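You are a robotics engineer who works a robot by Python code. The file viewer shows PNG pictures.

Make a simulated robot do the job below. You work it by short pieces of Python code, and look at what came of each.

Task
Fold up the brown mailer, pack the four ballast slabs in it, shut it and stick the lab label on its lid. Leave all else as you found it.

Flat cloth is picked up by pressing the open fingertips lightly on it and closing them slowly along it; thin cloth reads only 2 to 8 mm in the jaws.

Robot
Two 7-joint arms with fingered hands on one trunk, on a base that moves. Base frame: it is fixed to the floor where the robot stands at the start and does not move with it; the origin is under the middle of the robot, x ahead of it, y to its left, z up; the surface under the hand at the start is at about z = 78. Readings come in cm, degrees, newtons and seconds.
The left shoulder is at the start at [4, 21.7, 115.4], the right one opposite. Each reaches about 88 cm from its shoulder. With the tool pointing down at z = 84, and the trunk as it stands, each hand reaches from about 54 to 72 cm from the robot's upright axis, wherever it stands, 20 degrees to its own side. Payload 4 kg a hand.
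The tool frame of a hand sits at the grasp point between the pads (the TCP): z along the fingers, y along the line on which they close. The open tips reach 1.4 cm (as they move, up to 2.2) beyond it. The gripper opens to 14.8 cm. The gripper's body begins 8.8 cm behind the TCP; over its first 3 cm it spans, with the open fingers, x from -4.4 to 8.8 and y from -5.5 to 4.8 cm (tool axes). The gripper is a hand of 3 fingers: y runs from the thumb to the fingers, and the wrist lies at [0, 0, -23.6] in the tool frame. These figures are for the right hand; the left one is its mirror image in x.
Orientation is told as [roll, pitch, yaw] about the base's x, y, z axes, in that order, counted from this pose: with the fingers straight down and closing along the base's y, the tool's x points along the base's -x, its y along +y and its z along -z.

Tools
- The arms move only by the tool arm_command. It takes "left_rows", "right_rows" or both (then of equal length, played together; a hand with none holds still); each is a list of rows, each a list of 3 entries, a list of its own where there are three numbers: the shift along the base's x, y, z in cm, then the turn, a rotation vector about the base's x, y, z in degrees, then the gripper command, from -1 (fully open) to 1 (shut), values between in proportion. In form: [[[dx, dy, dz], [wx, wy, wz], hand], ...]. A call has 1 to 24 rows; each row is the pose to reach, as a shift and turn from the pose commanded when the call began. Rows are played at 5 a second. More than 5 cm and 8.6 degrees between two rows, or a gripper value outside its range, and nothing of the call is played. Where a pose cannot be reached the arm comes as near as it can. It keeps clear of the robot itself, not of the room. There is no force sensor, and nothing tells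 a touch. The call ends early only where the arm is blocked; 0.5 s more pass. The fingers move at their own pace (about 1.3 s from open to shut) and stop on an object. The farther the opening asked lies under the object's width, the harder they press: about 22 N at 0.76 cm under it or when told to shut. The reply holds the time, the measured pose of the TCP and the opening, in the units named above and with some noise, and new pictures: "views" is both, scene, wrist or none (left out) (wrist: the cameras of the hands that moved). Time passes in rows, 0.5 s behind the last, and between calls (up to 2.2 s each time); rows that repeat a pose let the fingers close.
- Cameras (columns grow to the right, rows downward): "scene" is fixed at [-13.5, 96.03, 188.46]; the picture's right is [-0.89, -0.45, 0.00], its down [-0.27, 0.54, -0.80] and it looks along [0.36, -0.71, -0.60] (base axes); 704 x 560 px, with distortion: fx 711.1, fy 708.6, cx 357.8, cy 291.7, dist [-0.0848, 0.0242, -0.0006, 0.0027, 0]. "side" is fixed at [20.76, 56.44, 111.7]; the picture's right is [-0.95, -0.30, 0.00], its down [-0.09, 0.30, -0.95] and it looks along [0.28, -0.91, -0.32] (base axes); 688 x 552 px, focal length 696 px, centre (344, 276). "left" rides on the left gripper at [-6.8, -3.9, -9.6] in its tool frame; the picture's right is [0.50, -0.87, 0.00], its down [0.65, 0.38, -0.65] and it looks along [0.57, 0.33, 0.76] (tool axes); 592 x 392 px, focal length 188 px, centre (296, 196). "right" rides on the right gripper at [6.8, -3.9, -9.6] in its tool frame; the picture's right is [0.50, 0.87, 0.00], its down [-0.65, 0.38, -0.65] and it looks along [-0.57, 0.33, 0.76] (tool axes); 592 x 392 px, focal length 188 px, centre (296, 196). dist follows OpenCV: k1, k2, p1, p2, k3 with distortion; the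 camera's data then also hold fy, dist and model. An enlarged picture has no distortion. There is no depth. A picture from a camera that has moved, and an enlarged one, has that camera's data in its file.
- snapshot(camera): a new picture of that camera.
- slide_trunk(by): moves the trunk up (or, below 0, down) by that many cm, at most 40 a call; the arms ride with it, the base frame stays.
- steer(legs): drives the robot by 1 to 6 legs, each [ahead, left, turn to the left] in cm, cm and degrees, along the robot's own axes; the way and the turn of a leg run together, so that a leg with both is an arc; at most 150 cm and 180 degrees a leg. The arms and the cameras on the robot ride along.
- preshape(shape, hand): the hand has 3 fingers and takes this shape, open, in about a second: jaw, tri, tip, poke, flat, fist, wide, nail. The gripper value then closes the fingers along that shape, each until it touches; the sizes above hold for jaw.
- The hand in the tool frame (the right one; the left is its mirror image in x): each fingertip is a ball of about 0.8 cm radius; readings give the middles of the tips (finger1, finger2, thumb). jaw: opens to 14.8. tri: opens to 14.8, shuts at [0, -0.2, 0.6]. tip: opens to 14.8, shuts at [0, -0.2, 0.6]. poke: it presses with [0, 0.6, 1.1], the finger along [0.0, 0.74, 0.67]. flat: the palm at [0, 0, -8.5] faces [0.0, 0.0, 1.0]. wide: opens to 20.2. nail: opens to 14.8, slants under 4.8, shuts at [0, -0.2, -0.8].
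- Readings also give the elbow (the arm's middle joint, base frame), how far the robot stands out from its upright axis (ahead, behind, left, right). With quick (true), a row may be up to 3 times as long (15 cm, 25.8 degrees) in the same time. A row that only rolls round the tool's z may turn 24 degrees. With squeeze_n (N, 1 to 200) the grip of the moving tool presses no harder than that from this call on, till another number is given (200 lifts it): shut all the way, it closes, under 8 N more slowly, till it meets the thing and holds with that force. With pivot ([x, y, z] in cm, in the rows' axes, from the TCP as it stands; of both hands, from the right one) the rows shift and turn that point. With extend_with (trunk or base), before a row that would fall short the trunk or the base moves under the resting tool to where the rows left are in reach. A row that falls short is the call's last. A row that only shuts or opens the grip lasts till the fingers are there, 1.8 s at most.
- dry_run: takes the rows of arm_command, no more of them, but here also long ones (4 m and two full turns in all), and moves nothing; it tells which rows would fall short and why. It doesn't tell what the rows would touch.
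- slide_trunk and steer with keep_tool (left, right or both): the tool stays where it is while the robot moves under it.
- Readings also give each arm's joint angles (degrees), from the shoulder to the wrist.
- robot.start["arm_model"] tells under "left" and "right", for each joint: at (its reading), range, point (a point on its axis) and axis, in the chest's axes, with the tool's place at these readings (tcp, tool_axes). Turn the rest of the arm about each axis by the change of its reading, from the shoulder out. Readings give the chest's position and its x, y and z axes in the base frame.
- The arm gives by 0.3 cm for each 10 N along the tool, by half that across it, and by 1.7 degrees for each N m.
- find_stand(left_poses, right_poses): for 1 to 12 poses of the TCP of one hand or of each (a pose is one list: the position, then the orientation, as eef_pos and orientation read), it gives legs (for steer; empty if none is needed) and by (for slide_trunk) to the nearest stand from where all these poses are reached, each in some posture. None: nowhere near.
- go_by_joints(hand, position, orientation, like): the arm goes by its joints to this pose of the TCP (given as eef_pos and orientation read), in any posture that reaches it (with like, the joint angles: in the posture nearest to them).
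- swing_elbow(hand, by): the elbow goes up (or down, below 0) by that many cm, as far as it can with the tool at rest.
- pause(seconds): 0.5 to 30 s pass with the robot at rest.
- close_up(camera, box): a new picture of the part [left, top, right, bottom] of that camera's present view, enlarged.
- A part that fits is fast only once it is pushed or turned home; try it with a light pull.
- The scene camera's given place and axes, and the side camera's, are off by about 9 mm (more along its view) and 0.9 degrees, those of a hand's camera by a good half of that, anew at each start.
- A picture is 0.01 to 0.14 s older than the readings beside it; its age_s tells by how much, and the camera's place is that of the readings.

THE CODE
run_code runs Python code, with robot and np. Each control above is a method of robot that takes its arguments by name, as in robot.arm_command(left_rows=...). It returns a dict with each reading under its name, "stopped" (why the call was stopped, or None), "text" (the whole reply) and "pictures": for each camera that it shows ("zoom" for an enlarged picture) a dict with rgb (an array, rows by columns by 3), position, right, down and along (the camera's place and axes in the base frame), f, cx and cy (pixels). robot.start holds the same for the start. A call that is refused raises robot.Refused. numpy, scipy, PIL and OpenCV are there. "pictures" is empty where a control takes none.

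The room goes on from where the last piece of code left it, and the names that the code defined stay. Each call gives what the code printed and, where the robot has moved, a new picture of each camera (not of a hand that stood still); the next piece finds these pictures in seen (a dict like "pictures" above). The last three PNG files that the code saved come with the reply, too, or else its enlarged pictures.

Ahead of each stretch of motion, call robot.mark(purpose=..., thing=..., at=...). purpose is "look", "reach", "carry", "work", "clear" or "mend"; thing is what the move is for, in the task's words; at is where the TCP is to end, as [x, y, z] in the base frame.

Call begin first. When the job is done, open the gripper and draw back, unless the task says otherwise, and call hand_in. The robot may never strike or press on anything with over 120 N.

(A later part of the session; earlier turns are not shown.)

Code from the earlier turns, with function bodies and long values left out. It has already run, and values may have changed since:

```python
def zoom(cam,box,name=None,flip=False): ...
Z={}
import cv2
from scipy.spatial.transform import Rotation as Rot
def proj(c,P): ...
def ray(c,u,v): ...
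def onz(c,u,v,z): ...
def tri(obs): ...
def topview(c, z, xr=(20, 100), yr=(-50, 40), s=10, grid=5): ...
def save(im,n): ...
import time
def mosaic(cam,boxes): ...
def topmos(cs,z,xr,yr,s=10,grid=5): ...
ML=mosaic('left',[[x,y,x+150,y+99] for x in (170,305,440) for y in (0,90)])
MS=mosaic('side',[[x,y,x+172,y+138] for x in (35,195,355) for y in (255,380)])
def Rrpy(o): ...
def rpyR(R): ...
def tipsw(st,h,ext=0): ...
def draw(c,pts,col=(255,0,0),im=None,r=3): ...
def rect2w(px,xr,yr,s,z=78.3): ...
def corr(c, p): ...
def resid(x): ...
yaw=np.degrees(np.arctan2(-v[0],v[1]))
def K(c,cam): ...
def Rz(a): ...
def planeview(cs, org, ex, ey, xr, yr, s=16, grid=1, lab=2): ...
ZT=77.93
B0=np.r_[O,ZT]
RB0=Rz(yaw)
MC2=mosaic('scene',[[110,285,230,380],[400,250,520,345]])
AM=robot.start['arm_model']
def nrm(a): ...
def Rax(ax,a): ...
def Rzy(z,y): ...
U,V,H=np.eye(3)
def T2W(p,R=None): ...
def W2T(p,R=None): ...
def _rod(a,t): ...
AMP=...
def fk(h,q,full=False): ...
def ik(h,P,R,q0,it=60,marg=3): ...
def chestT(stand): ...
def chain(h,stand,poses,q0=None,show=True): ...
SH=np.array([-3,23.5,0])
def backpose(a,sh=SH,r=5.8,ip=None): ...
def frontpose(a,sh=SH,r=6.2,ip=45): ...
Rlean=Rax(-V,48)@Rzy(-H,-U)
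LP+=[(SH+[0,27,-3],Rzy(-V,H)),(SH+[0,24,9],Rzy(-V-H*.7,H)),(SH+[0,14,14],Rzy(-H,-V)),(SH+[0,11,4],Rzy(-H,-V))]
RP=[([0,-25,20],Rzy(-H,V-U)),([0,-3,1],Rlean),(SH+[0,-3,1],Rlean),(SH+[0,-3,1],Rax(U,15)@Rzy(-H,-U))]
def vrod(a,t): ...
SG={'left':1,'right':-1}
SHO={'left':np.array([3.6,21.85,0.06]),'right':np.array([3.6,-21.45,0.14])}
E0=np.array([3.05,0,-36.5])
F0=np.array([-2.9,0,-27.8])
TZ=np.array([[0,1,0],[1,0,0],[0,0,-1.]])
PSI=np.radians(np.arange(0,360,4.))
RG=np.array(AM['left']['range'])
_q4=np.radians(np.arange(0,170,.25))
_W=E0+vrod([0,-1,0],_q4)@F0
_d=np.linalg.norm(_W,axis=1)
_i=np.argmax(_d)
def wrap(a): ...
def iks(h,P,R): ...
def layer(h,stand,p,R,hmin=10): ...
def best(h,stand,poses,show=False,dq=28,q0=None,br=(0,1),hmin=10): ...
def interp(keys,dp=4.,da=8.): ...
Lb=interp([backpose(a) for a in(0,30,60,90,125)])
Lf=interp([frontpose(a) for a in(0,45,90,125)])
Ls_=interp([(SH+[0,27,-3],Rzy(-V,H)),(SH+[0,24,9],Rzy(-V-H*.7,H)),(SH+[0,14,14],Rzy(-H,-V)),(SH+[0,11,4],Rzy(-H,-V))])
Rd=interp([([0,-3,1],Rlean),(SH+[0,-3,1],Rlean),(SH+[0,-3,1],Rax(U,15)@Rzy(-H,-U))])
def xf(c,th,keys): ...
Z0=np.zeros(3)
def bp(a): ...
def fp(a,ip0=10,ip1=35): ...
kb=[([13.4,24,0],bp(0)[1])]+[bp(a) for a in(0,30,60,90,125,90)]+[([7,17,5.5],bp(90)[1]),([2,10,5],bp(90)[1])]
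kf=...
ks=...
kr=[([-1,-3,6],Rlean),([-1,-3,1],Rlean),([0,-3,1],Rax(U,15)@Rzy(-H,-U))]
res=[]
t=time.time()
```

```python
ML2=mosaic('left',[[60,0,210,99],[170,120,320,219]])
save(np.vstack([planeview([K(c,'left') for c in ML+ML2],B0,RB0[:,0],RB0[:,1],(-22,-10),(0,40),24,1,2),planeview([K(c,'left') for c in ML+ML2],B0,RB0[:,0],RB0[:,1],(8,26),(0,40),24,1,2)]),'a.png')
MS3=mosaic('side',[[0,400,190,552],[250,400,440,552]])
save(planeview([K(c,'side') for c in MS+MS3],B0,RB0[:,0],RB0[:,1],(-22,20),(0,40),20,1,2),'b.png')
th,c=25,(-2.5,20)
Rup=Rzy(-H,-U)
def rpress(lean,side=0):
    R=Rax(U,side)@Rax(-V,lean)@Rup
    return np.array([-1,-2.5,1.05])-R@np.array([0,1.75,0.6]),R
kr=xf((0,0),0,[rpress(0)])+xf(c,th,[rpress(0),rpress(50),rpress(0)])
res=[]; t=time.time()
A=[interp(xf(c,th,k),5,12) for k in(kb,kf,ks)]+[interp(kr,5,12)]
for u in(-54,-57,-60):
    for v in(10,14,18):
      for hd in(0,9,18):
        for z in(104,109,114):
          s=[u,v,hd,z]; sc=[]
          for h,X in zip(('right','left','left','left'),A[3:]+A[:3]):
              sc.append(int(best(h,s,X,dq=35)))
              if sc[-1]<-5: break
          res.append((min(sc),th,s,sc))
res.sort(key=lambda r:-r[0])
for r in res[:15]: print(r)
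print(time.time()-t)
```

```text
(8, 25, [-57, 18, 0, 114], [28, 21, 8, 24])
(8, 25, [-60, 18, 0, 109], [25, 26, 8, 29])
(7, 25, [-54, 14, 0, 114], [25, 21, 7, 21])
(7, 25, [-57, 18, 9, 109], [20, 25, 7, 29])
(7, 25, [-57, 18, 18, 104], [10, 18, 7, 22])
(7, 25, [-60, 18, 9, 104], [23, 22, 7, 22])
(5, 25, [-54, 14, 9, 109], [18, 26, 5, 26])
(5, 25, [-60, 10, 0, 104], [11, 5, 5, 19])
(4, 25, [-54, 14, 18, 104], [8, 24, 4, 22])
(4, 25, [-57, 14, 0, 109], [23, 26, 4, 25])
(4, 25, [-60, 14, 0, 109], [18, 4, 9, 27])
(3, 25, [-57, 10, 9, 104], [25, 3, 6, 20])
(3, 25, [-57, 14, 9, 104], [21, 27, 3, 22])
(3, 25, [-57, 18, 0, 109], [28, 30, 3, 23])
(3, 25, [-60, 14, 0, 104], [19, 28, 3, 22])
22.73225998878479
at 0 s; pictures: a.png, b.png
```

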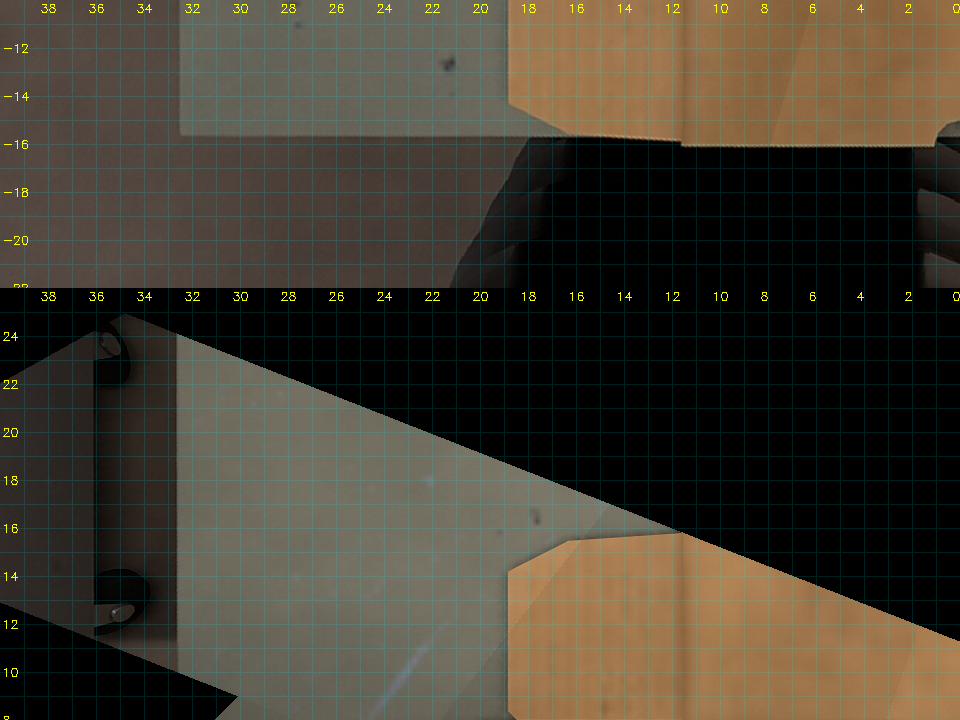

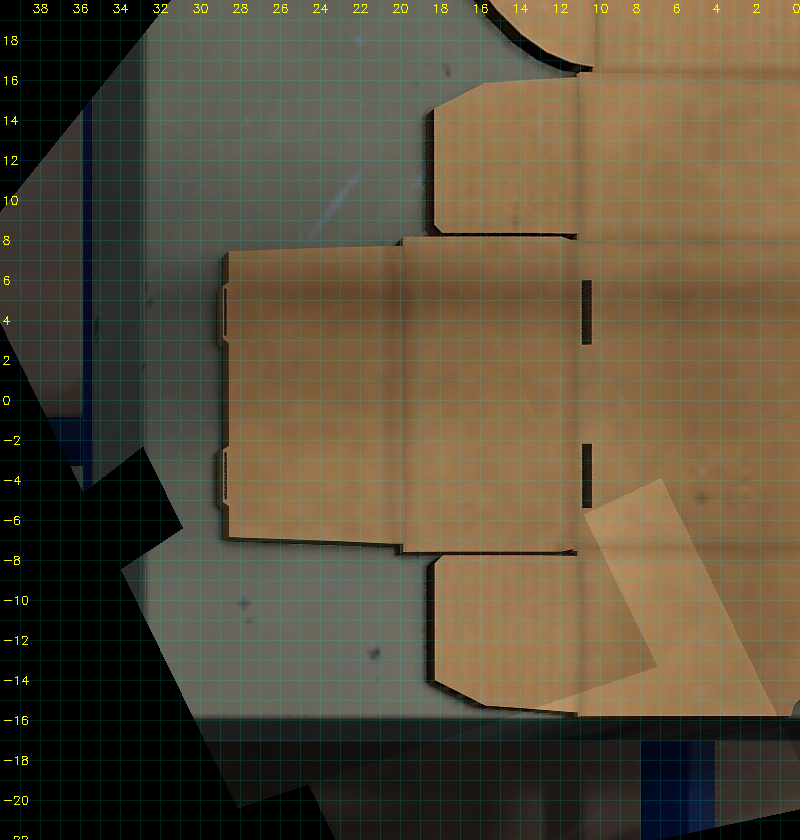

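```python
LAST=robot.start; CMD={}; GR={'left':-1.,'right':-1.}
def meas(h,st=None):
    st=st or LAST; return W2T(st[h+'_eef_pos'],Rrpy(st[h+'_orientation']))
def sync(hs=('left','right')):
    for h in hs: CMD[h]=meas(h)
def stand_now():
    x,y,hd=LAST['robot x, y, heading']; t=W2T([x,y,0]); return [t[0],t[1],hd-yaw,LAST['chest position'][2]]
def gw(w): return float(np.clip(1-2*w/14.8,-1,1))
def report(hs=('left','right')):
    print('t',LAST['time_s'],'stopped',LAST['stopped'])
    for h in hs:
        p,R=meas(h); e=p-CMD[h][0]; a=np.degrees(Rot.from_matrix(R@CMD[h][1].T).as_rotvec())
        print(h,'T',p,'off',e,a,'w',LAST[h+'_grip_width'],'q',np.round(LAST[h+'_joint angles']),'tips',LAST[h+'_fingertips'])
def upd(r):
    global LAST; LAST=r; return r
def mark(purpose,thing,pT): robot.mark(purpose=purpose,thing=thing,at=[round(float(x),1) for x in T2W(pT)])
def dense(keys,round_=0):
    # keys: (p,R,g[,slow]); returns finely sampled poses with a time cost in rows
    P=[];Rs=[];G=[];C=[0]
    P.append(np.array(keys[0][0],float));Rs.append(keys[0][1]);G.append(keys[0][2])
    for a,b in zip(keys[:-1],keys[1:]):
        p0=np.array(a[0],float);p1=np.array(b[0],float);w=Rot.from_matrix(b[1]@a[1].T).as_rotvec()
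        sl=b[3] if len(b)>3 else 1
        cost=max(np.linalg.norm(p1-p0)/4.4*sl,np.degrees(np.linalg.norm(w))/7.6,abs(b[2]-a[2])/0.35,1e-3)
        n=max(1,int(np.ceil(cost*8)))
        for k in range(1,n+1):
            P.append(p0+(p1-p0)*k/n);Rs.append(Rot.from_rotvec(w*k/n).as_matrix()@a[1]);G.append(a[2]+(b[2]-a[2])*k/n);C.append(C[-1]+cost/n)
    return np.array(P),Rot.from_matrix(np.array(Rs)),np.array(G),np.array(C)
from scipy.spatial.transform import Slerp
def sample(h,keys,n=None,smooth=0):
    P,Rs,G,C=dense([(CMD[h][0],CMD[h][1],GR[h])]+list(keys))
    need=int(np.ceil(C[-1]+(0.9 if C[-1]>3 else 0)))
    if n==0: return need
    n=n or need
    w=np.ones(n); 
    if n>3: w[0]=w[-1]=0.55
    ts=np.clip(np.cumsum(w)/w.sum()*C[-1],0,C[-1]); sl=Slerp(C,Rs); out=[]
    for t in ts:
        r=min(smooth,t,C[-1]-t); tt=np.clip(t+np.linspace(-r,r,7),0,C[-1])
        out.append((np.array([np.interp(tt,C,P[:,i]).mean() for i in range(3)]),sl(tt).mean().as_matrix(),float(np.interp(t,C,G))))
    return out
def rows_of(c0,poses):
    rows=[]; prev=np.zeros(3)
    for p,R,g in poses:
        w=Rot.from_matrix(R@c0[1].T).as_rotvec(); a=np.linalg.norm(w)
        if a>1e-6:
            w2=w*(1-2*np.pi/a)
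            if np.linalg.norm(w2-prev)<np.linalg.norm(w-prev): w=w2
        prev=w
        rows.append([[float(x) for x in RB0@(p-c0[0])],[float(x) for x in np.degrees(RB0@w)],float(np.clip(g,-1,1))])
    return rows
def play(L=None,R=None,views='none',**kw):
    seq={h:s for h,s in(('left',L),('right',R)) if s}; n=max(len(s) for s in seq.values())
    for h in seq: seq[h]=list(seq[h])+[seq[h][-1]]*(n-len(seq[h]))
    nc=int(np.ceil(n/24)); sz=int(np.ceil(n/nc))
    for i in range(0,n,sz):
        a={h+'_rows':rows_of(CMD[h],s[i:i+sz]) for h,s in seq.items()}
        r=upd(robot.arm_command(views=views if i+sz>=n else 'none',**a,**kw))
        for h,s in seq.items():
            p,Rr,g=s[min(i+sz,n)-1]; CMD[h]=(p,Rr); GR[h]=g
        if r['stopped']:
            print('STOPPED',r['stopped']); print(r['text']); sync(seq.keys()); return r
    return r
def plan(L=None,R=None,n=None,smooth=0):
    ks={h:k for h,k in(('left',L),('right',R)) if k}
    n=n or max(sample(h,k,0) for h,k in ks.items())
    o={h:sample(h,k,n,smooth) for h,k in ks.items()}
    return o.get('left'),o.get('right')
def move(L=None,R=None,n=None,smooth=0,views='none',**kw):
    return play(*plan(L,R,n,smooth),views=views,**kw)
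def dry(L=None,R=None,n=None,smooth=0,seqs=None):
    l,r=seqs or plan(L,R,n,smooth); a={}
    for h,s in(('left',l),('right',r)):
        if s:
            idx=np.unique(np.round(np.linspace(0,len(s)-1,min(24,len(s)))).astype(int)); a[h+'_rows']=rows_of(CMD[h],[s[i] for i in idx])
    print(len(l or r),'rows;',robot.dry_run(**a)['text'])
sync()
def drive(target,**kw):
    s=stand_now(); d=Rz(-s[2])@np.r_[np.array(target[:2])-s[:2],0]; dt=target[2]-s[2]
    if abs(dt)>1e-3:
        t=np.radians(dt); M=np.array([[np.sin(t),np.cos(t)-1],[1-np.cos(t),np.sin(t)]])/t; d=np.linalg.solve(M,d[:2])
    r=upd(robot.steer(legs=[[float(d[0]),float(d[1]),float(dt)]],**kw)); print(stand_now(),r['stopped']); return r
mark('reach','brown mailer',[0.75,-2.5,1.5])
drive([-59,18,3]); upd(robot.slide_trunk(by=-6)); sync(); report(); print(stand_now(),LAST['text'])
```

```text
[np.float64(-59.18693602930892), np.float64(17.604035952775362), np.float64(3.012706704953154), 115.28] None
t 3.4 stopped None
left T [-14.37  11.38  23.68] off [0. 0. 0.] [0. 0. 0.] w 14.8 q [ 112.    0.  -90.   83. -106.  114.  -44.] tips [[-7.13, 4.07, 0.61], [7.12, 4.11, 0.58], [0.05, -8.22, 0.53]]
right T [-39.78 -40.29  21.72] off [0. 0. 0.] [0. 0. 0.] w 14.79 q [102.  25.  68. 113.  28. 127. -96.] tips [[7.1, 4.07, 0.58], [-7.09, 4.14, 0.56], [0.0, -8.2, 0.59]]
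[np.float64(-59.165640090773934), np.float64(17.59721810840091), np.float64(3.012706704953154), 109.41] time_s: 3.4
left_eef_pos: [29.69, -1.8, 101.61]
left_orientation: [0.1, 0.2, -5.8]
left_grip_width: 14.8
left_shape: jaw
left_fingertips: [[-7.13, 4.07, 0.61], [7.12, 4.11, 0.58], [0.05, -8.22, 0.53]]
left_joint angles: [111.7, 0.2, -89.8, 82.9, -105.9, 113.5, -44.1]
left_elbow: [25.87, 25.84, 123.14]
right_eef_pos: [-3.33, -48.96, 99.65]
right_orientation: [0.2, 0.1, -5.9]
right_grip_width: 14.79
right_shape: jaw
right_fingertips: [[7.1, 4.07, 0.58], [-7.09, 4.14, 0.56], [0.0, -8.2, 0.59]]
right_joint angles: [101.7, 24.6, 67.9, 112.9, 28.4, 126.7, -96.1]
right_elbow: [17.28, -31.48, 117.31]
trunk travel left (down, up): [-26.5, 24.1]
robot x, y, heading: [-13.62, 11.21, -5.8]
stands out: [53.9, 27.6, 27.6, 67.9]
chest position: [-13.18, 10.97, 109.41]
chest axes: [[0.9947, -0.1023, -0.0039], [0.1023, 0.9948, 0.002], [0.0036, -0.0024, 1.0]]
at 3 s; pictures: scene, right, left, side
```

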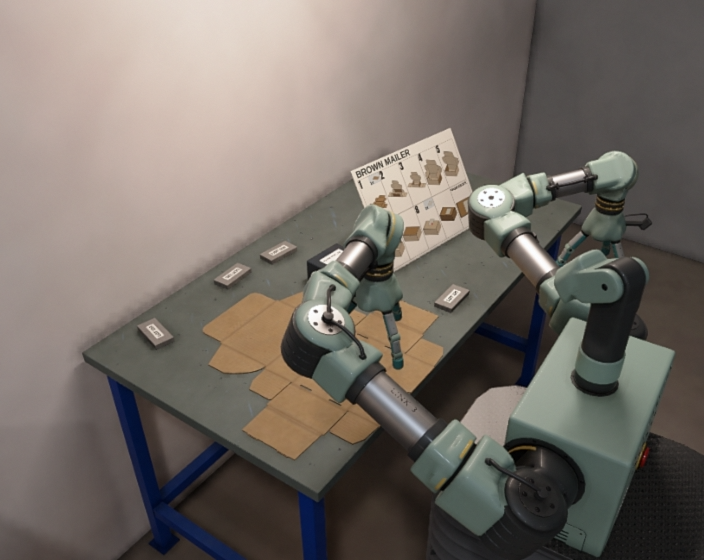

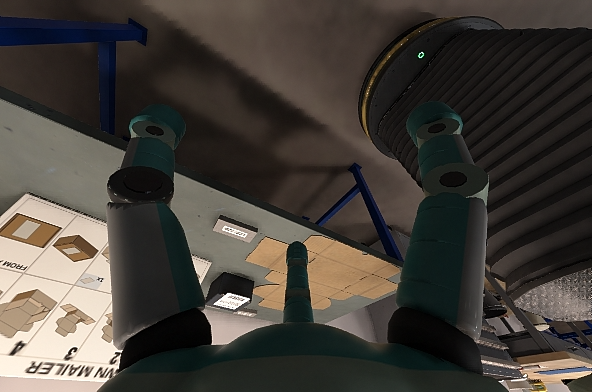

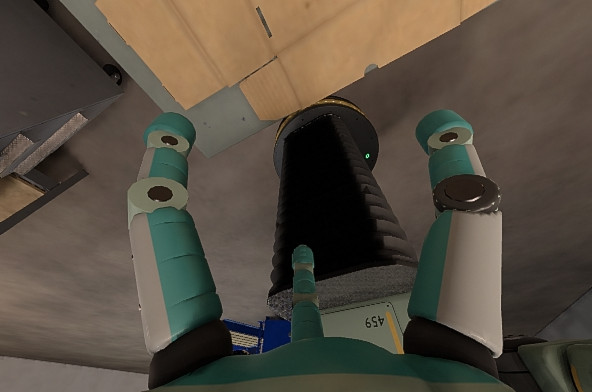

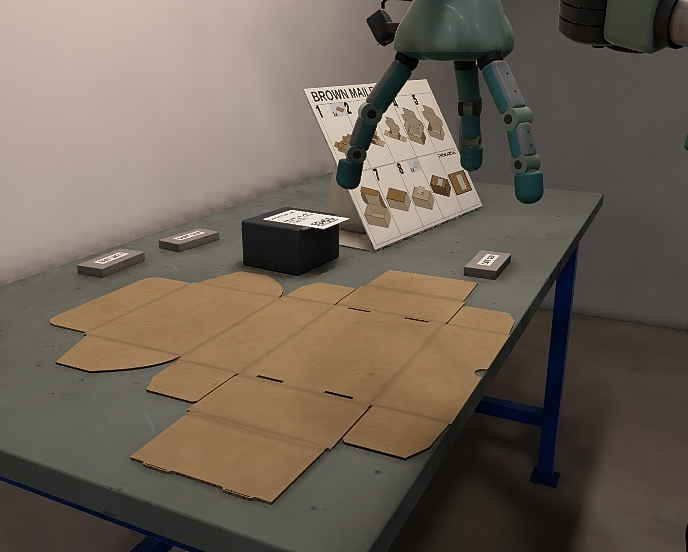

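```python
REF_scene=seen['scene']; REF_side=seen['side']
MC3=mosaic('scene',[[195,230,315,325],[285,215,405,310],[345,120,495,240]])
save(planeview([K(c,'scene') for c in MC2+MC3],B0+[0,0,1.6],RB0[:,0],RB0[:,1],(-14,58),(-50,26),13,2,4),'a.png')
BC=np.array([-2.5,20.]); BTH=25.
def B2T(p,R=None):
    w=np.r_[BC,0]+Rz(BTH)@np.asarray(p,float)
    return w if R is None else (w,Rz(BTH)@R)
def T2B(p,R=None):
    w=(np.asarray(p,float)-np.r_[BC,0])@Rz(BTH)
    return w if R is None else (w,Rz(BTH).T@R)
p,R=rpress(0); print(p)
kR=[([-8,-14,14],Rax(H,-20)@Rup,gw(5.4)),(p+[0,0,2.5],R,gw(5.4))]
pw,Rw=B2T([13.4,27,6],bp(0)[1])
kL=[([-10,34,20],Rzy(-H-.5*Rz(15)@V,Rz(15)@V),gw(8)),(pw,Rw,gw(3))]
dry(kL,kR,smooth=2)
l,r=plan(kL,kR,smooth=2)
print(best('left',stand_now(),[x[:2] for x in l],show=3,q0=LAST['left_joint angles']))
print(best('right',stand_now(),[x[:2] for x in r],show=3,q0=LAST['right_joint angles']))
```

```text
[ 0.75 -2.5   1.65]
15 rows; every row is in reach
left fingertips at the last pose, as now bent (base frame): [[55.0, 36.1, 80.0], [41.4, 32.1, 79.9], [48.2, 34.1, 92.2]]
right fingertips at the last pose, as now bent (base frame): [[37.3, -24.0, 81.5], [39.5, -10.0, 81.5], [50.5, -18.9, 81.6]]
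0 [-13.9  13.7  23.3] [ 110.    5.  -89.   87. -106.  111.  -43.] m 28 el [-22.  41.  44.]
3 [-11.5  26.1  21.3] [  90.   29.  -66.  103. -123.  118.  -47.] m 41 el [-24.  56.  33.]
6 [-8.9 35.7 18. ] [  70.   45.  -48.  104. -118.  106.  -56.] m 40 el [-31.  65.  24.]
9 [-6.1 41.7 13.4] [  44.   48.  -26.   95. -105.   90.  -73.] m 49 el [-38.  67.  15.]
12 [-3.2 47.2  8.5] [  33.   41.  -12.   72.  -90.   90. -102.] m 57 el [-40.  64.  10.]
14 [-1.8 50.1  6. ] [  35.   32.    1.   51.  -99.  106. -122.] m 36 el [-37.  60.   8.]
28.70938068632593
0 [-38.  -38.8  21.3] [114.  17.  78. 114.  35. 103. -78.] m 30 el [-22. -16.  46.]
3 [-28.4 -30.9  19. ] [143.   5. 116. 118.  28.  56. -40.] m 26 el [-31.  -9.  60.]
6 [-18.9 -23.   16.6] [136.  -5. 129. 114.  33.  58. -46.] m 18 el [-27.  -2.  57.]
9 [ -9.7 -15.   13.6] [128. -13. 137. 101.  35.  63. -50.] m 10 el [-25.   3.  52.]
12 [-2.5 -6.8  7.8] [118. -17. 143.  86.  35.  64. -50.] m 4 el [-22.   7.  46.]
14 [ 0.8 -2.5  4.1] [111. -19. 144.  75.  34.  65. -48.] m 3 el [-21.   8.  42.]
2.9777249556694976
at 3 s; pictures: scene, side, a.png
```

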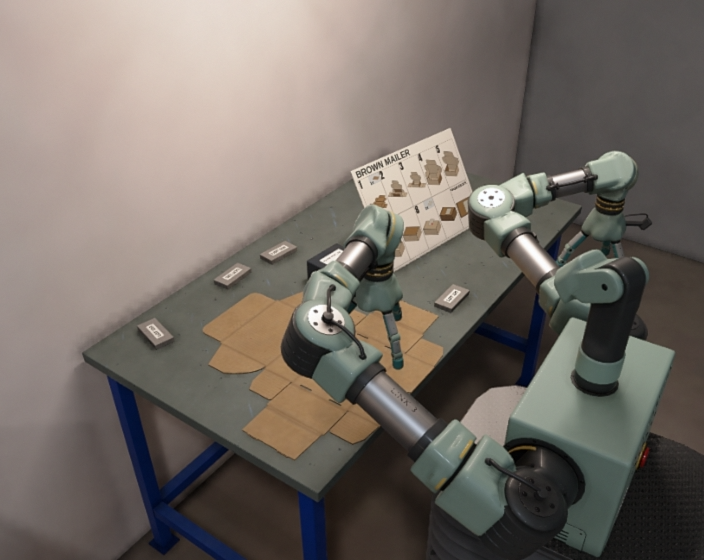

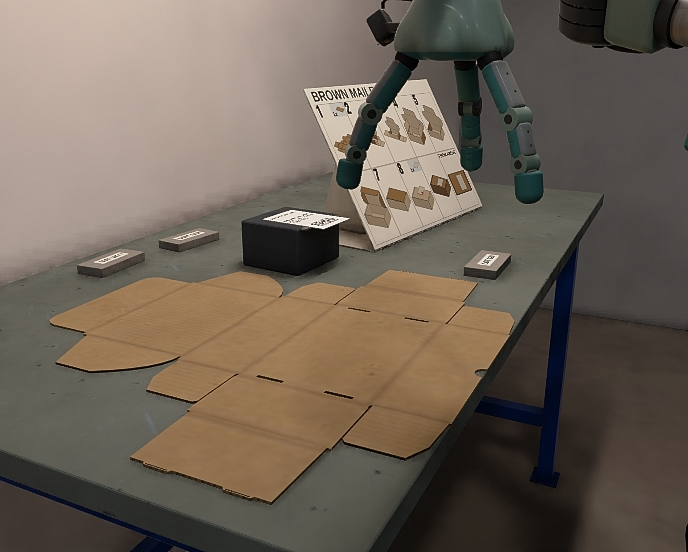

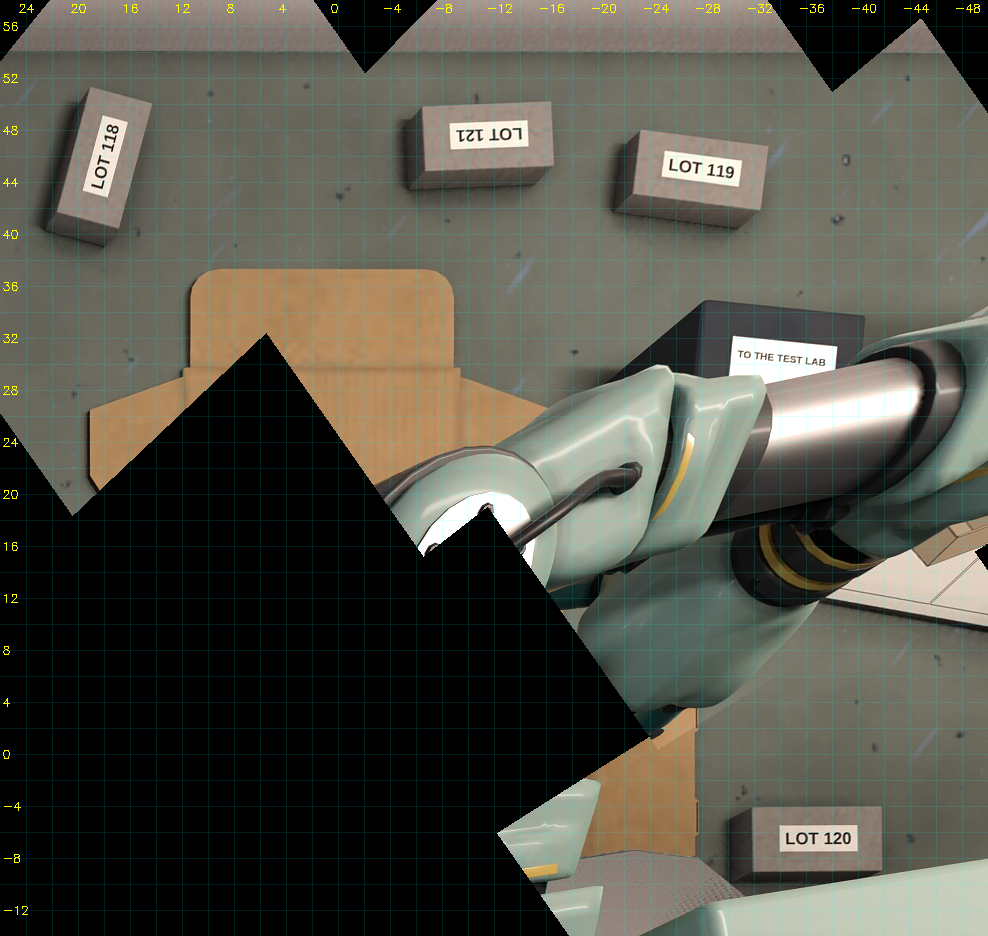

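```python
s=stand_now()
kr=xf((0,0),0,[rpress(0)])+xf(BC,BTH,[rpress(0),rpress(50),rpress(0)])
print(best('right',s,interp(kr,5,12),show=2))
for br in((0,),(1,)):
    print(br,best('right',s,interp(kr,5,12),br=br))
print(best('left',s,interp([(pw,Rw)]+xf(BC,BTH,kb+kf[1:]+ks[1:]),5,12),show=3))
```

```text
0 [ 0.8 -2.5  1.6] [  79.   33.  -83.   74.  116. -108. -102.] m 48 el [-21. -20.  26.]
2 [0.1 5.7 1.6] [  80.   24.  -84.   73.  116. -108. -104.] m 47 el [-19. -14.  26.]
4 [-0.5 13.9  1.6] [  83.   14.  -90.   68.  117. -104. -110.] m 37 el [-18.  -8.  27.]
6 [-1.  18.   1.9] [  78.   14.  -83.   79.  103. -102. -106.] m 37 el [-18.  -8.  25.]
8 [-1.4 17.8  2.3] [ 82.  23. -96. 101.  77. -79. -94.] m 43 el [-19. -14.  27.]
10 [-1.7 17.6  2.8] [ 57.  28. -73. 113.  46. -87. -96.] m 31 el [-25. -17.  14.]
12 [-1.4 17.8  2.3] [ 82.  23. -96. 101.  77. -79. -94.] m 43 el [-19. -14.  27.]
14 [-1.  18.   1.9] [  78.   14.  -83.   79.  103. -102. -106.] m 37 el [-18.  -8.  25.]
15 [-0.8 18.1  1.6] [  83.    8.  -90.   64.  117. -104. -114.] m 31 el [-18.  -4.  27.]
30.58762560879499
(0,) 4.610379300090659
(1,) 30.58762560879499
0 [-1.8 50.1  6. ] [  39.   20.   29.   51.  134. -129.  141.] m 30 el [-34.  54.   7.]
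3 [ 1.3 43.6  0. ] [  39.   20.    8.   40.  135. -108.  116.] m 25 el [-33.  54.   7.]
6 [ 4.6 35.9  1.1] [  43.   12.   12.   38.  123. -105.  106.] m 23 el [-30.  49.   8.]
9 [ 3.5 35.4  3.7] [  44.   13.    8.   47.  122. -111.   90.] m 32 el [-30.  49.   8.]
12 [ 1.3 34.4  5.4] [ 40.  24. -13.  70. 122. -93.  71.] m 42 el [-33.  54.   7.]
15 [-1.4 33.1  5.6] [ 34.  34. -25.  94. 104. -69.  54.] m 49 el [-38.  60.   7.]
18 [-2.4 32.6  5.2] [ 29.  34. -24. 101.  96. -63.  47.] m 43 el [-40.  60.   6.]
21 [-1.9 36.   5.7] [ 35.  35. -23.  88. 116. -77.  60.] m 48 el [-37.  60.   8.]
24 [-4.9 29.9  5. ] [ 35.  38. -34. 100. 106. -63.  66.] m 44 el [-38.  61.   8.]
27 [-14.9  33.5   8. ] [ 50.  67. -72. 119. 129. -20.   1.] m 25 el [-44.  72.  21.]
30 [-21.6  34.5   5.4] [  8.  68. -41. 127. 141. -14. -56.] m 17 el [-54.  73.  16.]
33 [-26.7  34.1   0. ] [-25.  39.  -7. 120. 137. -41. -86.] m 24 el [-67.  61.   4.]
36 [-19.7  24.1   0.1] [ -8.  25. -18. 117. 105. -38. -62.] m 8 el [-59.  54.  -2.]
39 [-18.4  24.7   3.4] [ -4.  27. -19. 131.  65. -47.  20.] m 10 el [-56.  55.  -1.]
42 [-16.   25.8   5.4] [ 10.  20. -11. 133.  82. -91.  73.] m 11 el [-48.  51.  -2.]
45 [-13.   27.3   5.9] [ 28.  29. -19. 115. 106. -96. 102.] m 29 el [-39.  57.   4.]
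48 [-11.9  27.8   5.6] [ 32.  31. -23. 106. 115. -94. 102.] m 38 el [-38.  58.   6.]
51 [-15.   29.6   5.9] [ 21.  31. -14. 124. 100. -96.  96.] m 20 el [-43.  58.   3.]
54 [-7.6 28.6  5. ] [ 32.  31. -24. 108.  98. -87.  87.] m 36 el [-38.  58.   6.]
57 [-12.7  40.9   5. ] [ 16.  36.   1. 109. 117. -98.  49.] m 35 el [-46.  61.   4.]
60 [-15.5  47.9   3.2] [   8.   37.   14.  101.  129. -104.   11.] m 35 el [-50.  62.   3.]
63 [-14.   44.7  -2.2] [  6.  34.   6.  93. 127. -90. -36.] m 37 el [-51.  60.   2.]
66 [-12.9  42.4   4.7] [ 19.  50. -14. 108. 118. -80. -23.] m 36 el [-47.  67.  10.]
69 [-11.   38.1  11. ] [ 65.  51. -54. 112. 117. -98.  17.] m 32 el [-34.  67.  23.]
72 [-8.4 32.7 14. ] [  92.   28.  -82.   94.  135. -123.   40.] m 29 el [-24.  56.  33.]
75 [-7.1 30.   4. ] [  82.   24.  -85.   90.  119. -112.   34.] m 45 el [-23.  53.  27.]
6.345163195571887
at 3 s; pictures: none, as the robot has not moved
```

```python
def fkT(h,q,s=None):
    c,Rc=chestT(s or stand_now()); P,R,pts,ax=fk(h,q,True); return c+Rc@P,Rc@R,c+pts@Rc.T
def qfor(h,p,R,like,s=None):
    L=layer(h,s or stand_now(),p,R); Q=L[0].reshape(-1,7); m=L[1].ravel()
    d=np.linalg.norm(Q-like,axis=1)+np.where(m<0,1e3,0); j=d.argmin(); return Q[j],m[j]
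def jpath(h,q1,q0=None):
    q0=np.array(LAST[h+'_joint angles']) if q0 is None else q0
    for f in np.linspace(0,1,9):
        P,R,pts=fkT(h,q0+(q1-q0)*f); print(np.round(P),'z',np.round(R[:,2],1),'wrist',np.round(pts[5]),'elbow',np.round(pts[3]))
qL,m=qfor('left',pw,Rw,[45,30,-5,52,150,-110,120]); print(qL,m); jpath('left',qL)
p,R=rpress(0)
qR,m=qfor('right',p+[0,0,7],R,[85,33,-85,74,116,-108,-102]); print(qR,m); jpath('right',qR)
```

```text
[  35.28   33.42   -3.14   51.42  151.23 -103.82  122.92] 12.766995922985757
[-15.  11.  24.] z [ 0. -0. -1.] wrist [-15.  11.  48.] elbow [-22.  38.  45.]
[-19.   2.  30.] z [-0.3 -0.6 -0.7] wrist [-10.  16.  47.] elbow [-21.  41.  40.]
[-14.  -0.  44.] z [-0.3 -0.9 -0. ] wrist [-6. 22. 45.] elbow [-20.  44.  34.]
[ 1. 10. 53.] z [ 0.1 -0.8  0.5] wrist [-2. 30. 41.] elbow [-21.  47.  29.]
[17. 26. 47.] z [ 0.7 -0.5  0.5] wrist [ 1. 38. 35.] elbow [-22.  50.  24.]
[23. 39. 29.] z [ 0.9 -0.3  0.1] wrist [ 1. 46. 27.] elbow [-25.  52.  19.]
[19. 44. 13.] z [ 0.8 -0.5 -0.3] wrist [-1. 55. 20.] elbow [-28.  55.  14.]
[ 9. 46.  5.] z [ 0.6 -0.7 -0.3] wrist [-5. 64. 12.] elbow [-32.  58.  11.]
[-2. 50.  6.] z [ 0.4 -0.9  0. ] wrist [-12.  72.   6.] elbow [-37.  60.   8.]
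[  89.33   33.68  -87.62   75.42  125.53 -112.06  -98.7 ] 38.465211560758235
[-40. -40.  22.] z [ 0. -0. -1.] wrist [-40. -40.  46.] elbow [-22. -20.  39.]
[-49. -48.  37.] z [-0.5 -0.5 -0.8] wrist [-38. -37.  55.] elbow [-22. -20.  39.]
[-51. -47.  59.] z [-0.7 -0.7 -0.1] wrist [-34. -31.  62.] elbow [-22. -20.  39.]
[-43. -35.  81.] z [-0.6 -0.5  0.6] wrist [-28. -24.  66.] elbow [-22. -20.  39.]
[-25. -14.  89.] z [-0.2  0.1  1. ] wrist [-21. -16.  66.] elbow [-22. -20.  38.]
[-6.  6. 78.] z [0.3 0.6 0.7] wrist [-14.  -9.  61.] elbow [-21. -19.  37.]
[ 6. 16. 53.] z [ 0.6  0.8 -0. ] wrist [-7. -4. 54.] elbow [-21. -19.  35.]
[ 7. 11. 26.] z [ 0.4  0.6 -0.7] wrist [-2. -2. 44.] elbow [-21. -20.  33.]
[ 1. -3.  9.] z [ 0. -0. -1.] wrist [ 1. -3. 32.] elbow [-21. -20.  32.]
at 3 s; pictures: none, as the robot has not moved
```

```python
def gbj(h,p,R,like):
    w,Rw_=T2W(p,R)
    r=upd(robot.go_by_joints(hand=h,position=[float(x) for x in w],orientation=[float(x) for x in rpyR(Rw_)],like=[float(x) for x in like]))
    CMD[h]=(np.array(p,float),R); report([h]); return r
mark('reach','brown mailer',pw)
try:
    gbj('left',pw,Rw,qL)
    mark('reach','brown mailer',p)
    gbj('right',p+[0,0,7],R,qR)
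except robot.Refused as e: print('refused',e)
```

```text
t 10.6 stopped None
left T [-1.73 50.08  5.84] off [ 0.03 -0.05 -0.16] [ 0.27  0.13 -0.09] w 14.8 q [  35.   35.   -6.   54.  153. -101.  122.] tips [[-7.13, 4.07, 0.61], [7.12, 4.11, 0.58], [0.05, -8.22, 0.53]]
t 23.0 stopped None
right T [ 0.66 -2.43  8.65] off [-0.09  0.07 -0.  ] [ 0.2   0.2  -0.29] w 14.79 q [  92.   34.  -89.   77.  128. -112.  -98.] tips [[7.1, 4.07, 0.58], [-7.09, 4.14, 0.56], [0.0, -8.2, 0.59]]
at 23 s; pictures: scene, right, left, side
```

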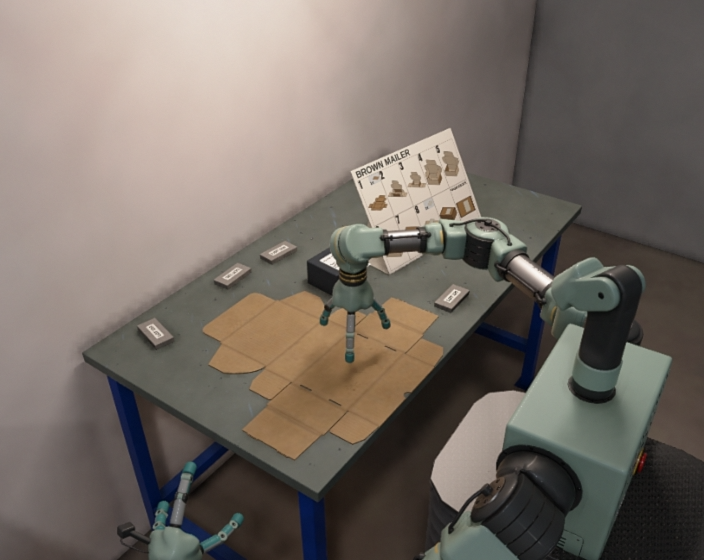

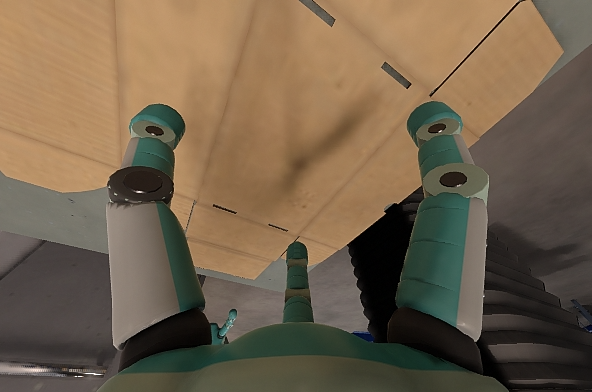

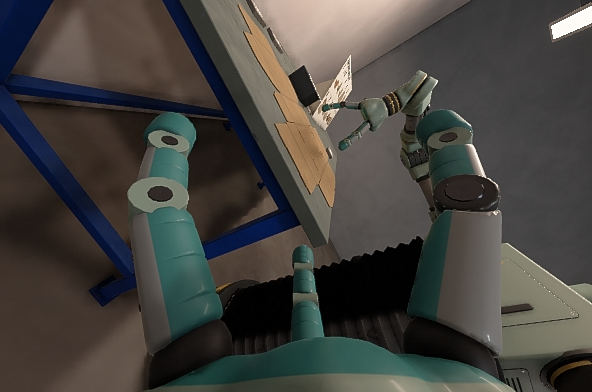

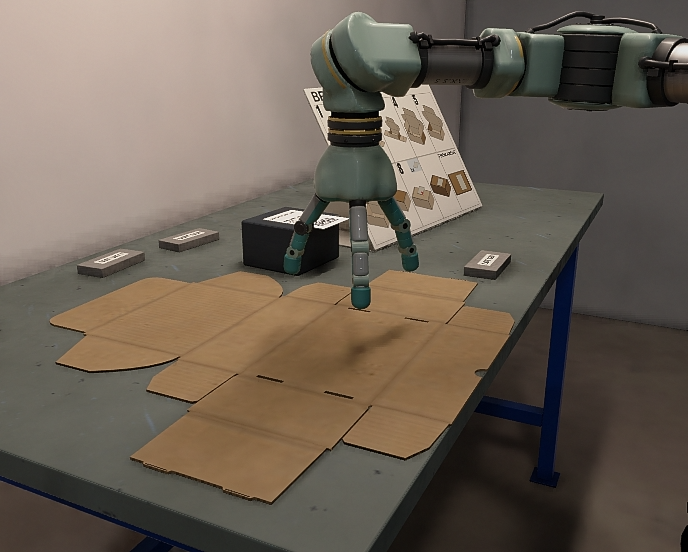

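```python
cR0=seen['right']; st1=LAST
save(planeview([K(seen['right'],'right')],B0+[0,0,.25],RB0[:,0],RB0[:,1],(-18,20),(-22,24),22,1,2),'a.png')
mark('reach','brown mailer',p)
move(L=[(pw,Rw,gw(3))],R=[(p+[0,0,0.6],R,gw(5.4),2)],n=5)
report()
Z['h']=zoom('side',[290,190,440,370],'b.png')
```

```text
t 25.4 stopped None
left T [-1.74 50.09  6.08] off [ 0.03 -0.04  0.08] [ 0.27  0.13 -0.09] w 3.2 q [ 34.  36.  -6.  57. 152. -99. 124.] tips [[-1.51, 0.78, 0.39], [1.46, 0.76, 0.41], [-0.05, -2.35, 0.38]]
right T [ 0.74 -2.4   2.31] off [-0.01  0.1   0.06] [-0.2   0.2   0.01] w 5.31 q [  85.   34.  -88.   77.  119. -106. -101.] tips [[2.97, 1.73, 0.58], [-2.95, 1.72, 0.58], [0.04, -3.53, 0.61]]
at 25 s; pictures: scene, right, left, side, a.png, b.png
```

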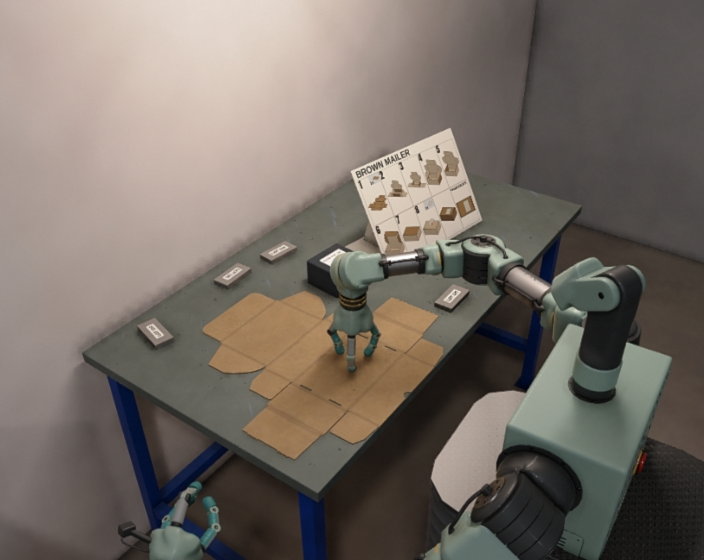

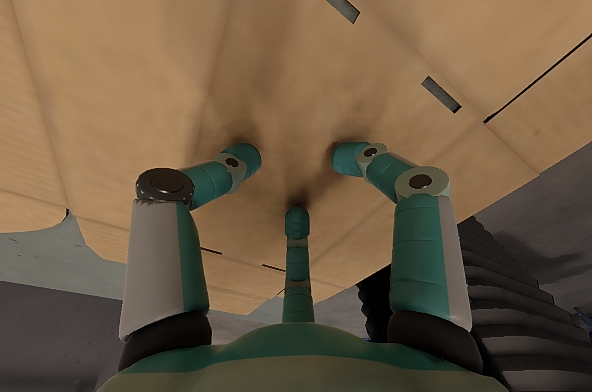

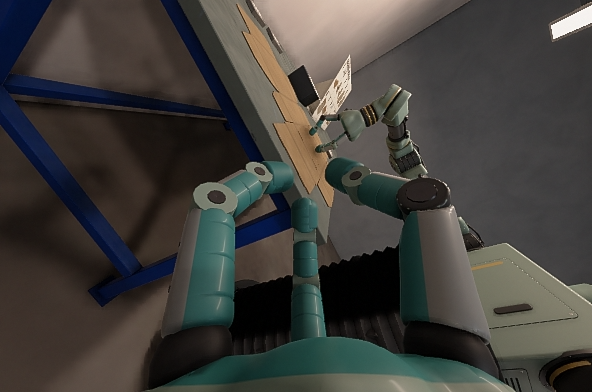

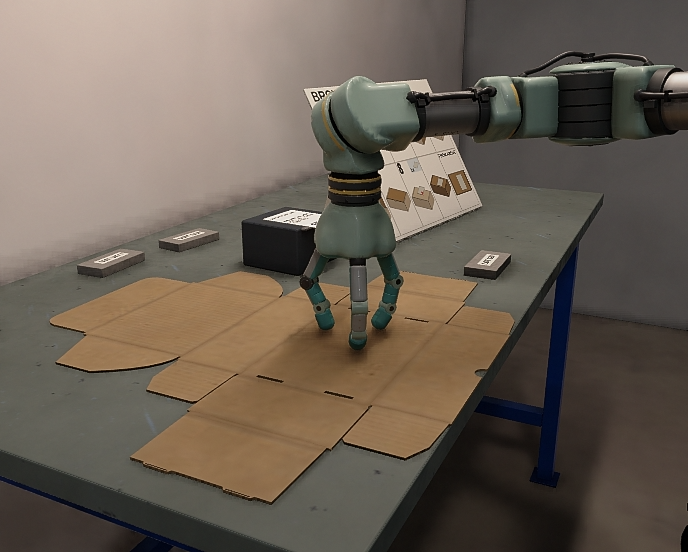

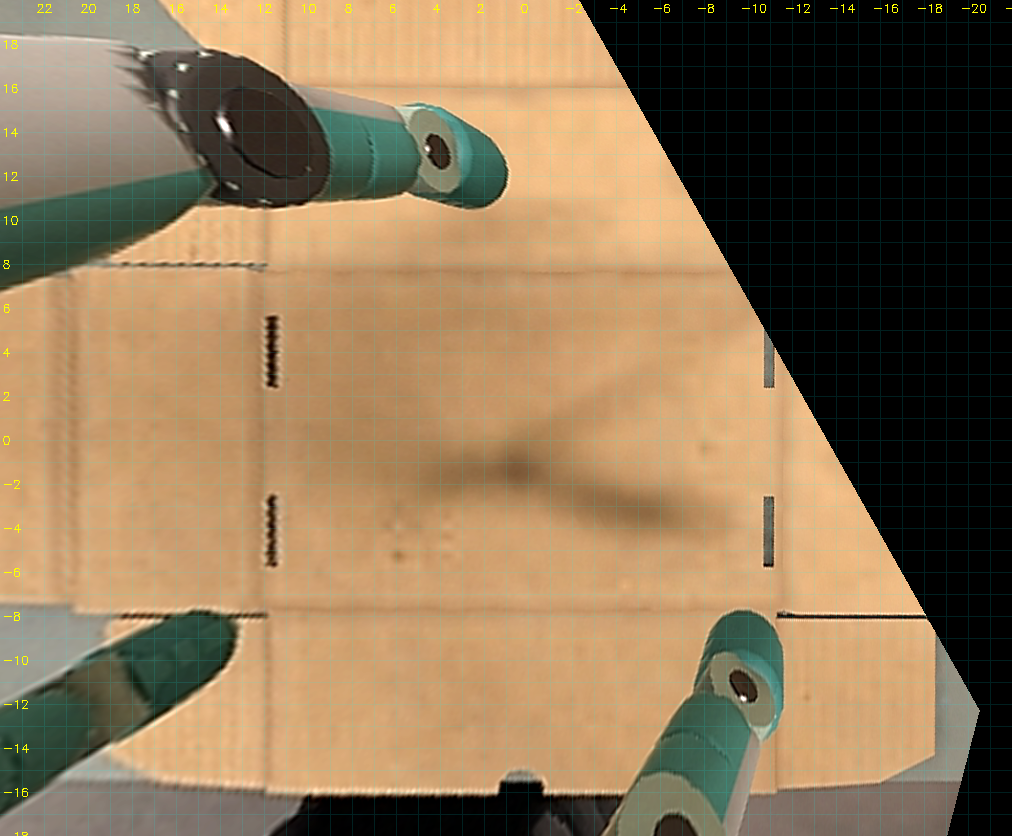

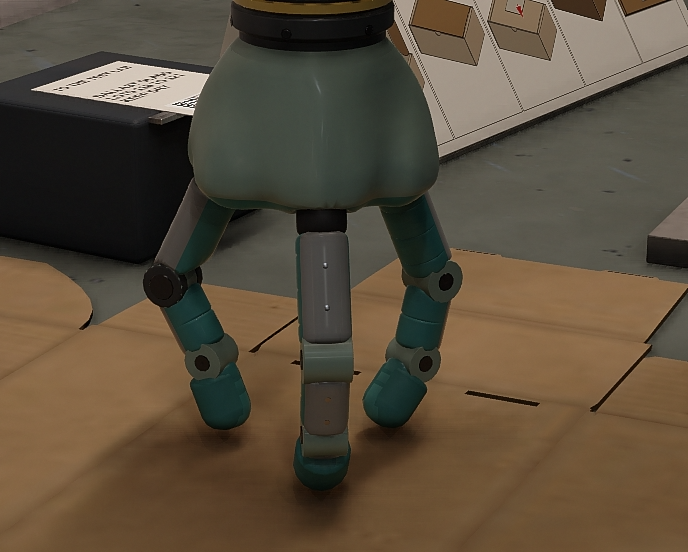

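```python
cR1=seen['right']; st2=LAST
ZR1=mosaic('right',[[310,0,460,125],[170,215,320,315]])
mark('work','brown mailer',p)
move(R=[(p+[0,0,-0.35],R,gw(5.4))],n=2)
report(['right'])
```

```text
t 26.4 stopped None
right T [ 0.8  -2.43  1.89] off [0.05 0.07 0.59] [-0.1   0.1   0.01] w 5.44 q [  84.   34.  -88.   76.  119. -106. -102.] tips [[2.97, 1.73, 0.58], [-3.0, 1.74, 0.66], [0.04, -3.53, 0.61]]
at 26 s; pictures: scene, right, side, 071_zoom.png, 072_zoom.png
```

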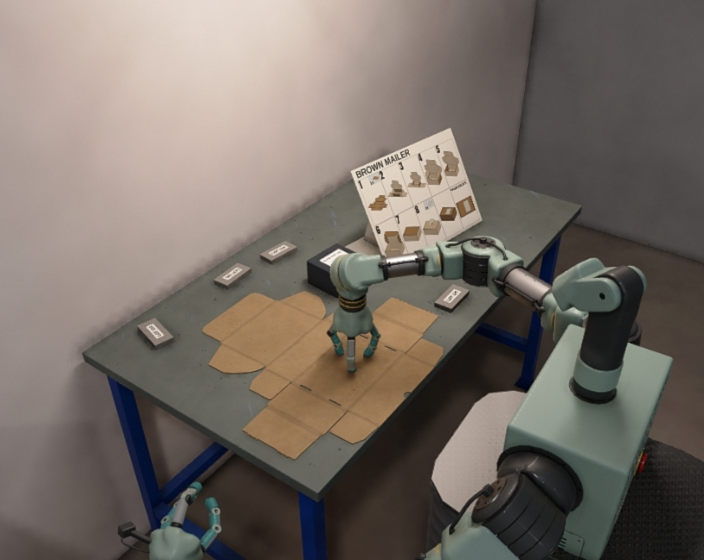

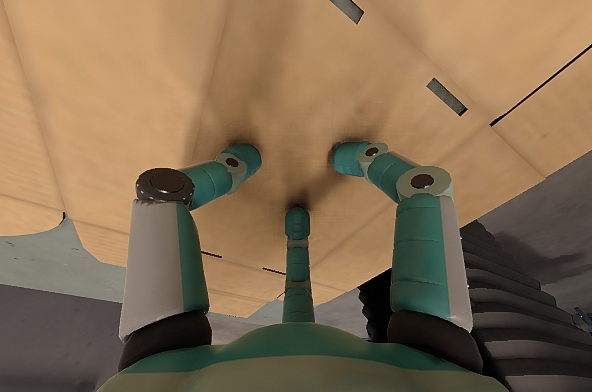

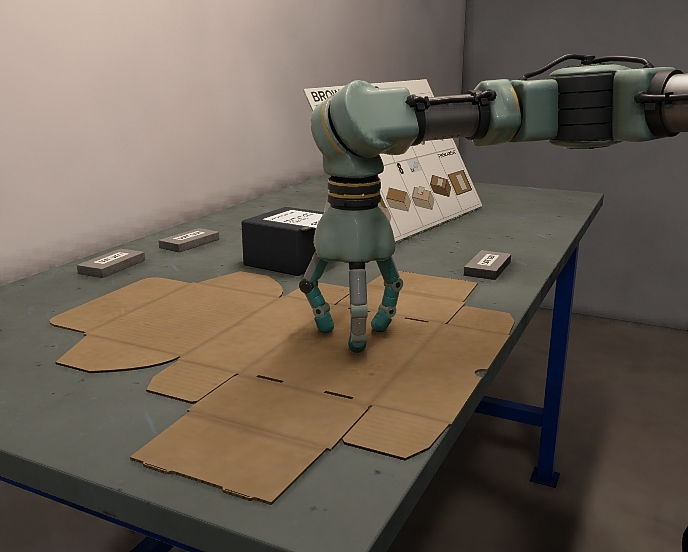

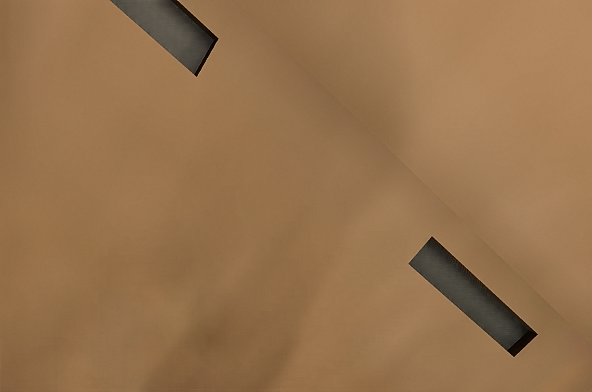

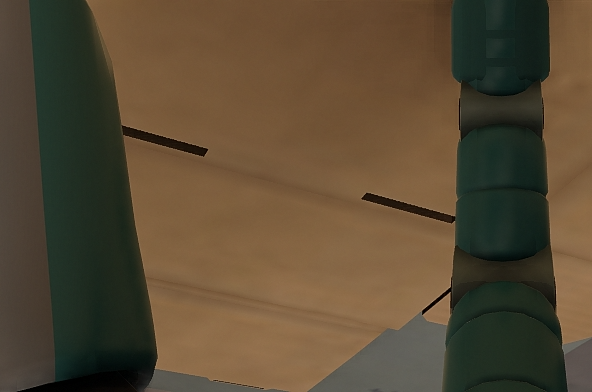

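```python
p0,R0_=rpress(0); p0=p0.copy(); p0[2]=1.62
ks_=[(p0,R0_,gw(5.4))]+[(*xf((cu,cv),t,[(p0,R0_)])[0],gw(5.4),1.8) for cu,cv,t in((-1.8,6,7),(-2.5,13,16),(-2.5,20,25))]
mark('work','brown mailer',ks_[-1][0])
dry(R=ks_,smooth=1)
move(R=ks_,smooth=1)
report()
```

```text
10 rows; every row is in reach
right fingertips at the last pose, as now bent (base frame): [[43.3, -0.7, 78.9], [41.6, 5.1, 78.9], [47.5, 3.7, 78.9]]
t 29.0 stopped None
left T [-1.93 50.02  6.05] off [-0.16 -0.11  0.05] [ 0.18  0.08 -0.09] w 3.02 q [ 34.  36.  -6.  57. 152. -99. 124.] tips [[-1.92, 1.06, 0.65], [1.99, 1.07, 0.6], [0.05, -2.35, 0.61]]
right T [-0.54 17.98  1.78] off [ 0.22 -0.07  0.16] [ 0.14  0.17 -0.29] w 5.44 q [  83.    9.  -86.   66.  118. -109. -110.] tips [[2.97, 1.73, 0.58], [-3.0, 1.74, 0.66], [0.04, -3.53, 0.61]]
at 29 s; pictures: scene, right, side
```

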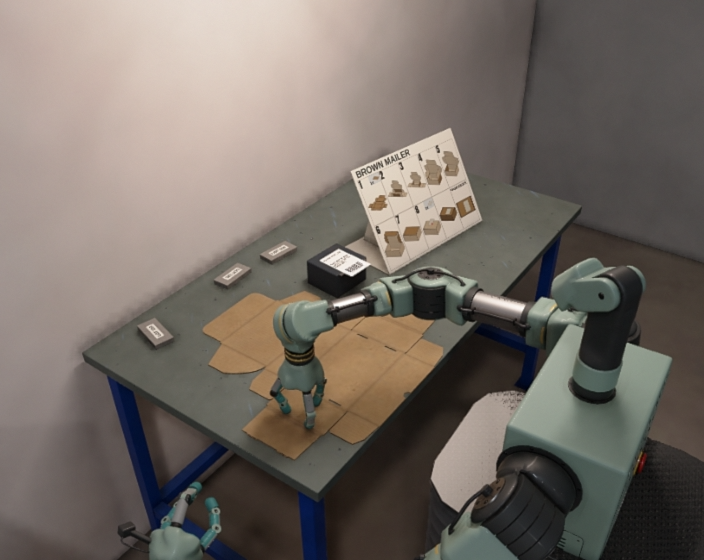

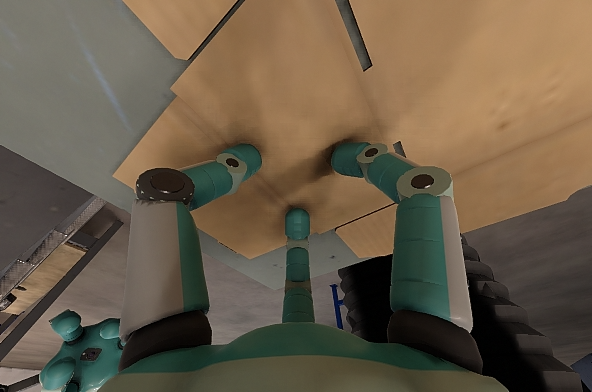

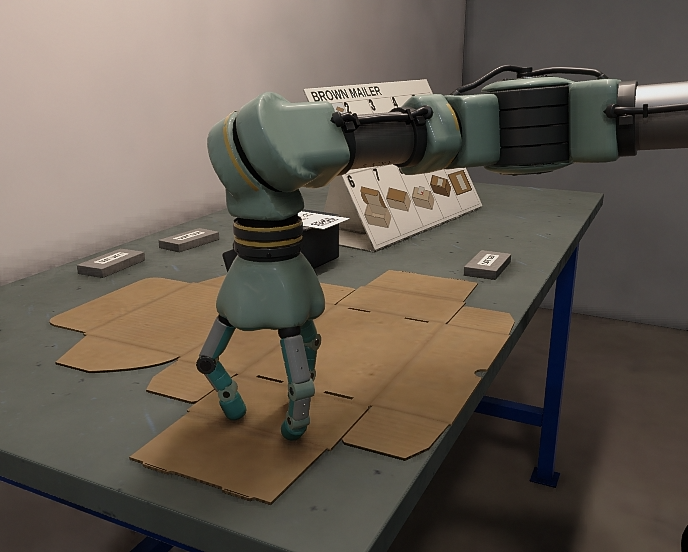

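```python
Z['h2']=zoom('side',[190,340,350,468],'a.png')
a=zoom('side',[30,250,290,460]); b=Z['s1']
g=lambda c:cv2.cvtColor(c['rgb'],cv2.COLOR_RGB2GRAY).astype(np.float32)
print(cv2.phaseCorrelate(g(a)[150:350,20:250],g(b)[150:350,20:250]))
a=zoom('side',[270,240,530,450]); b=Z['s2']
print(cv2.phaseCorrelate(g(a)[60:260,430:680],g(b)[60:260,430:680]))
Z['h3']=zoom('left',[270,90,400,176],'b.png')
Z['h4']=zoom('right',[215,120,385,250],'c.png')
for i in range(3):
    r=robot.snapshot(camera='right'); print(r.keys() if i==0 else '', r.get('right_eef_pos'))
```

```text
((0.21108475870940424, -0.12844418641398647), 0.9387247330347697)
((-0.09351655465428621, -0.06944209296544557), 0.9737356990051269)
dict_keys(['stopped', 'text', 'taken', 'pictures']) None
 None
 None
at 29 s; pictures: a.png, b.png, c.png
```

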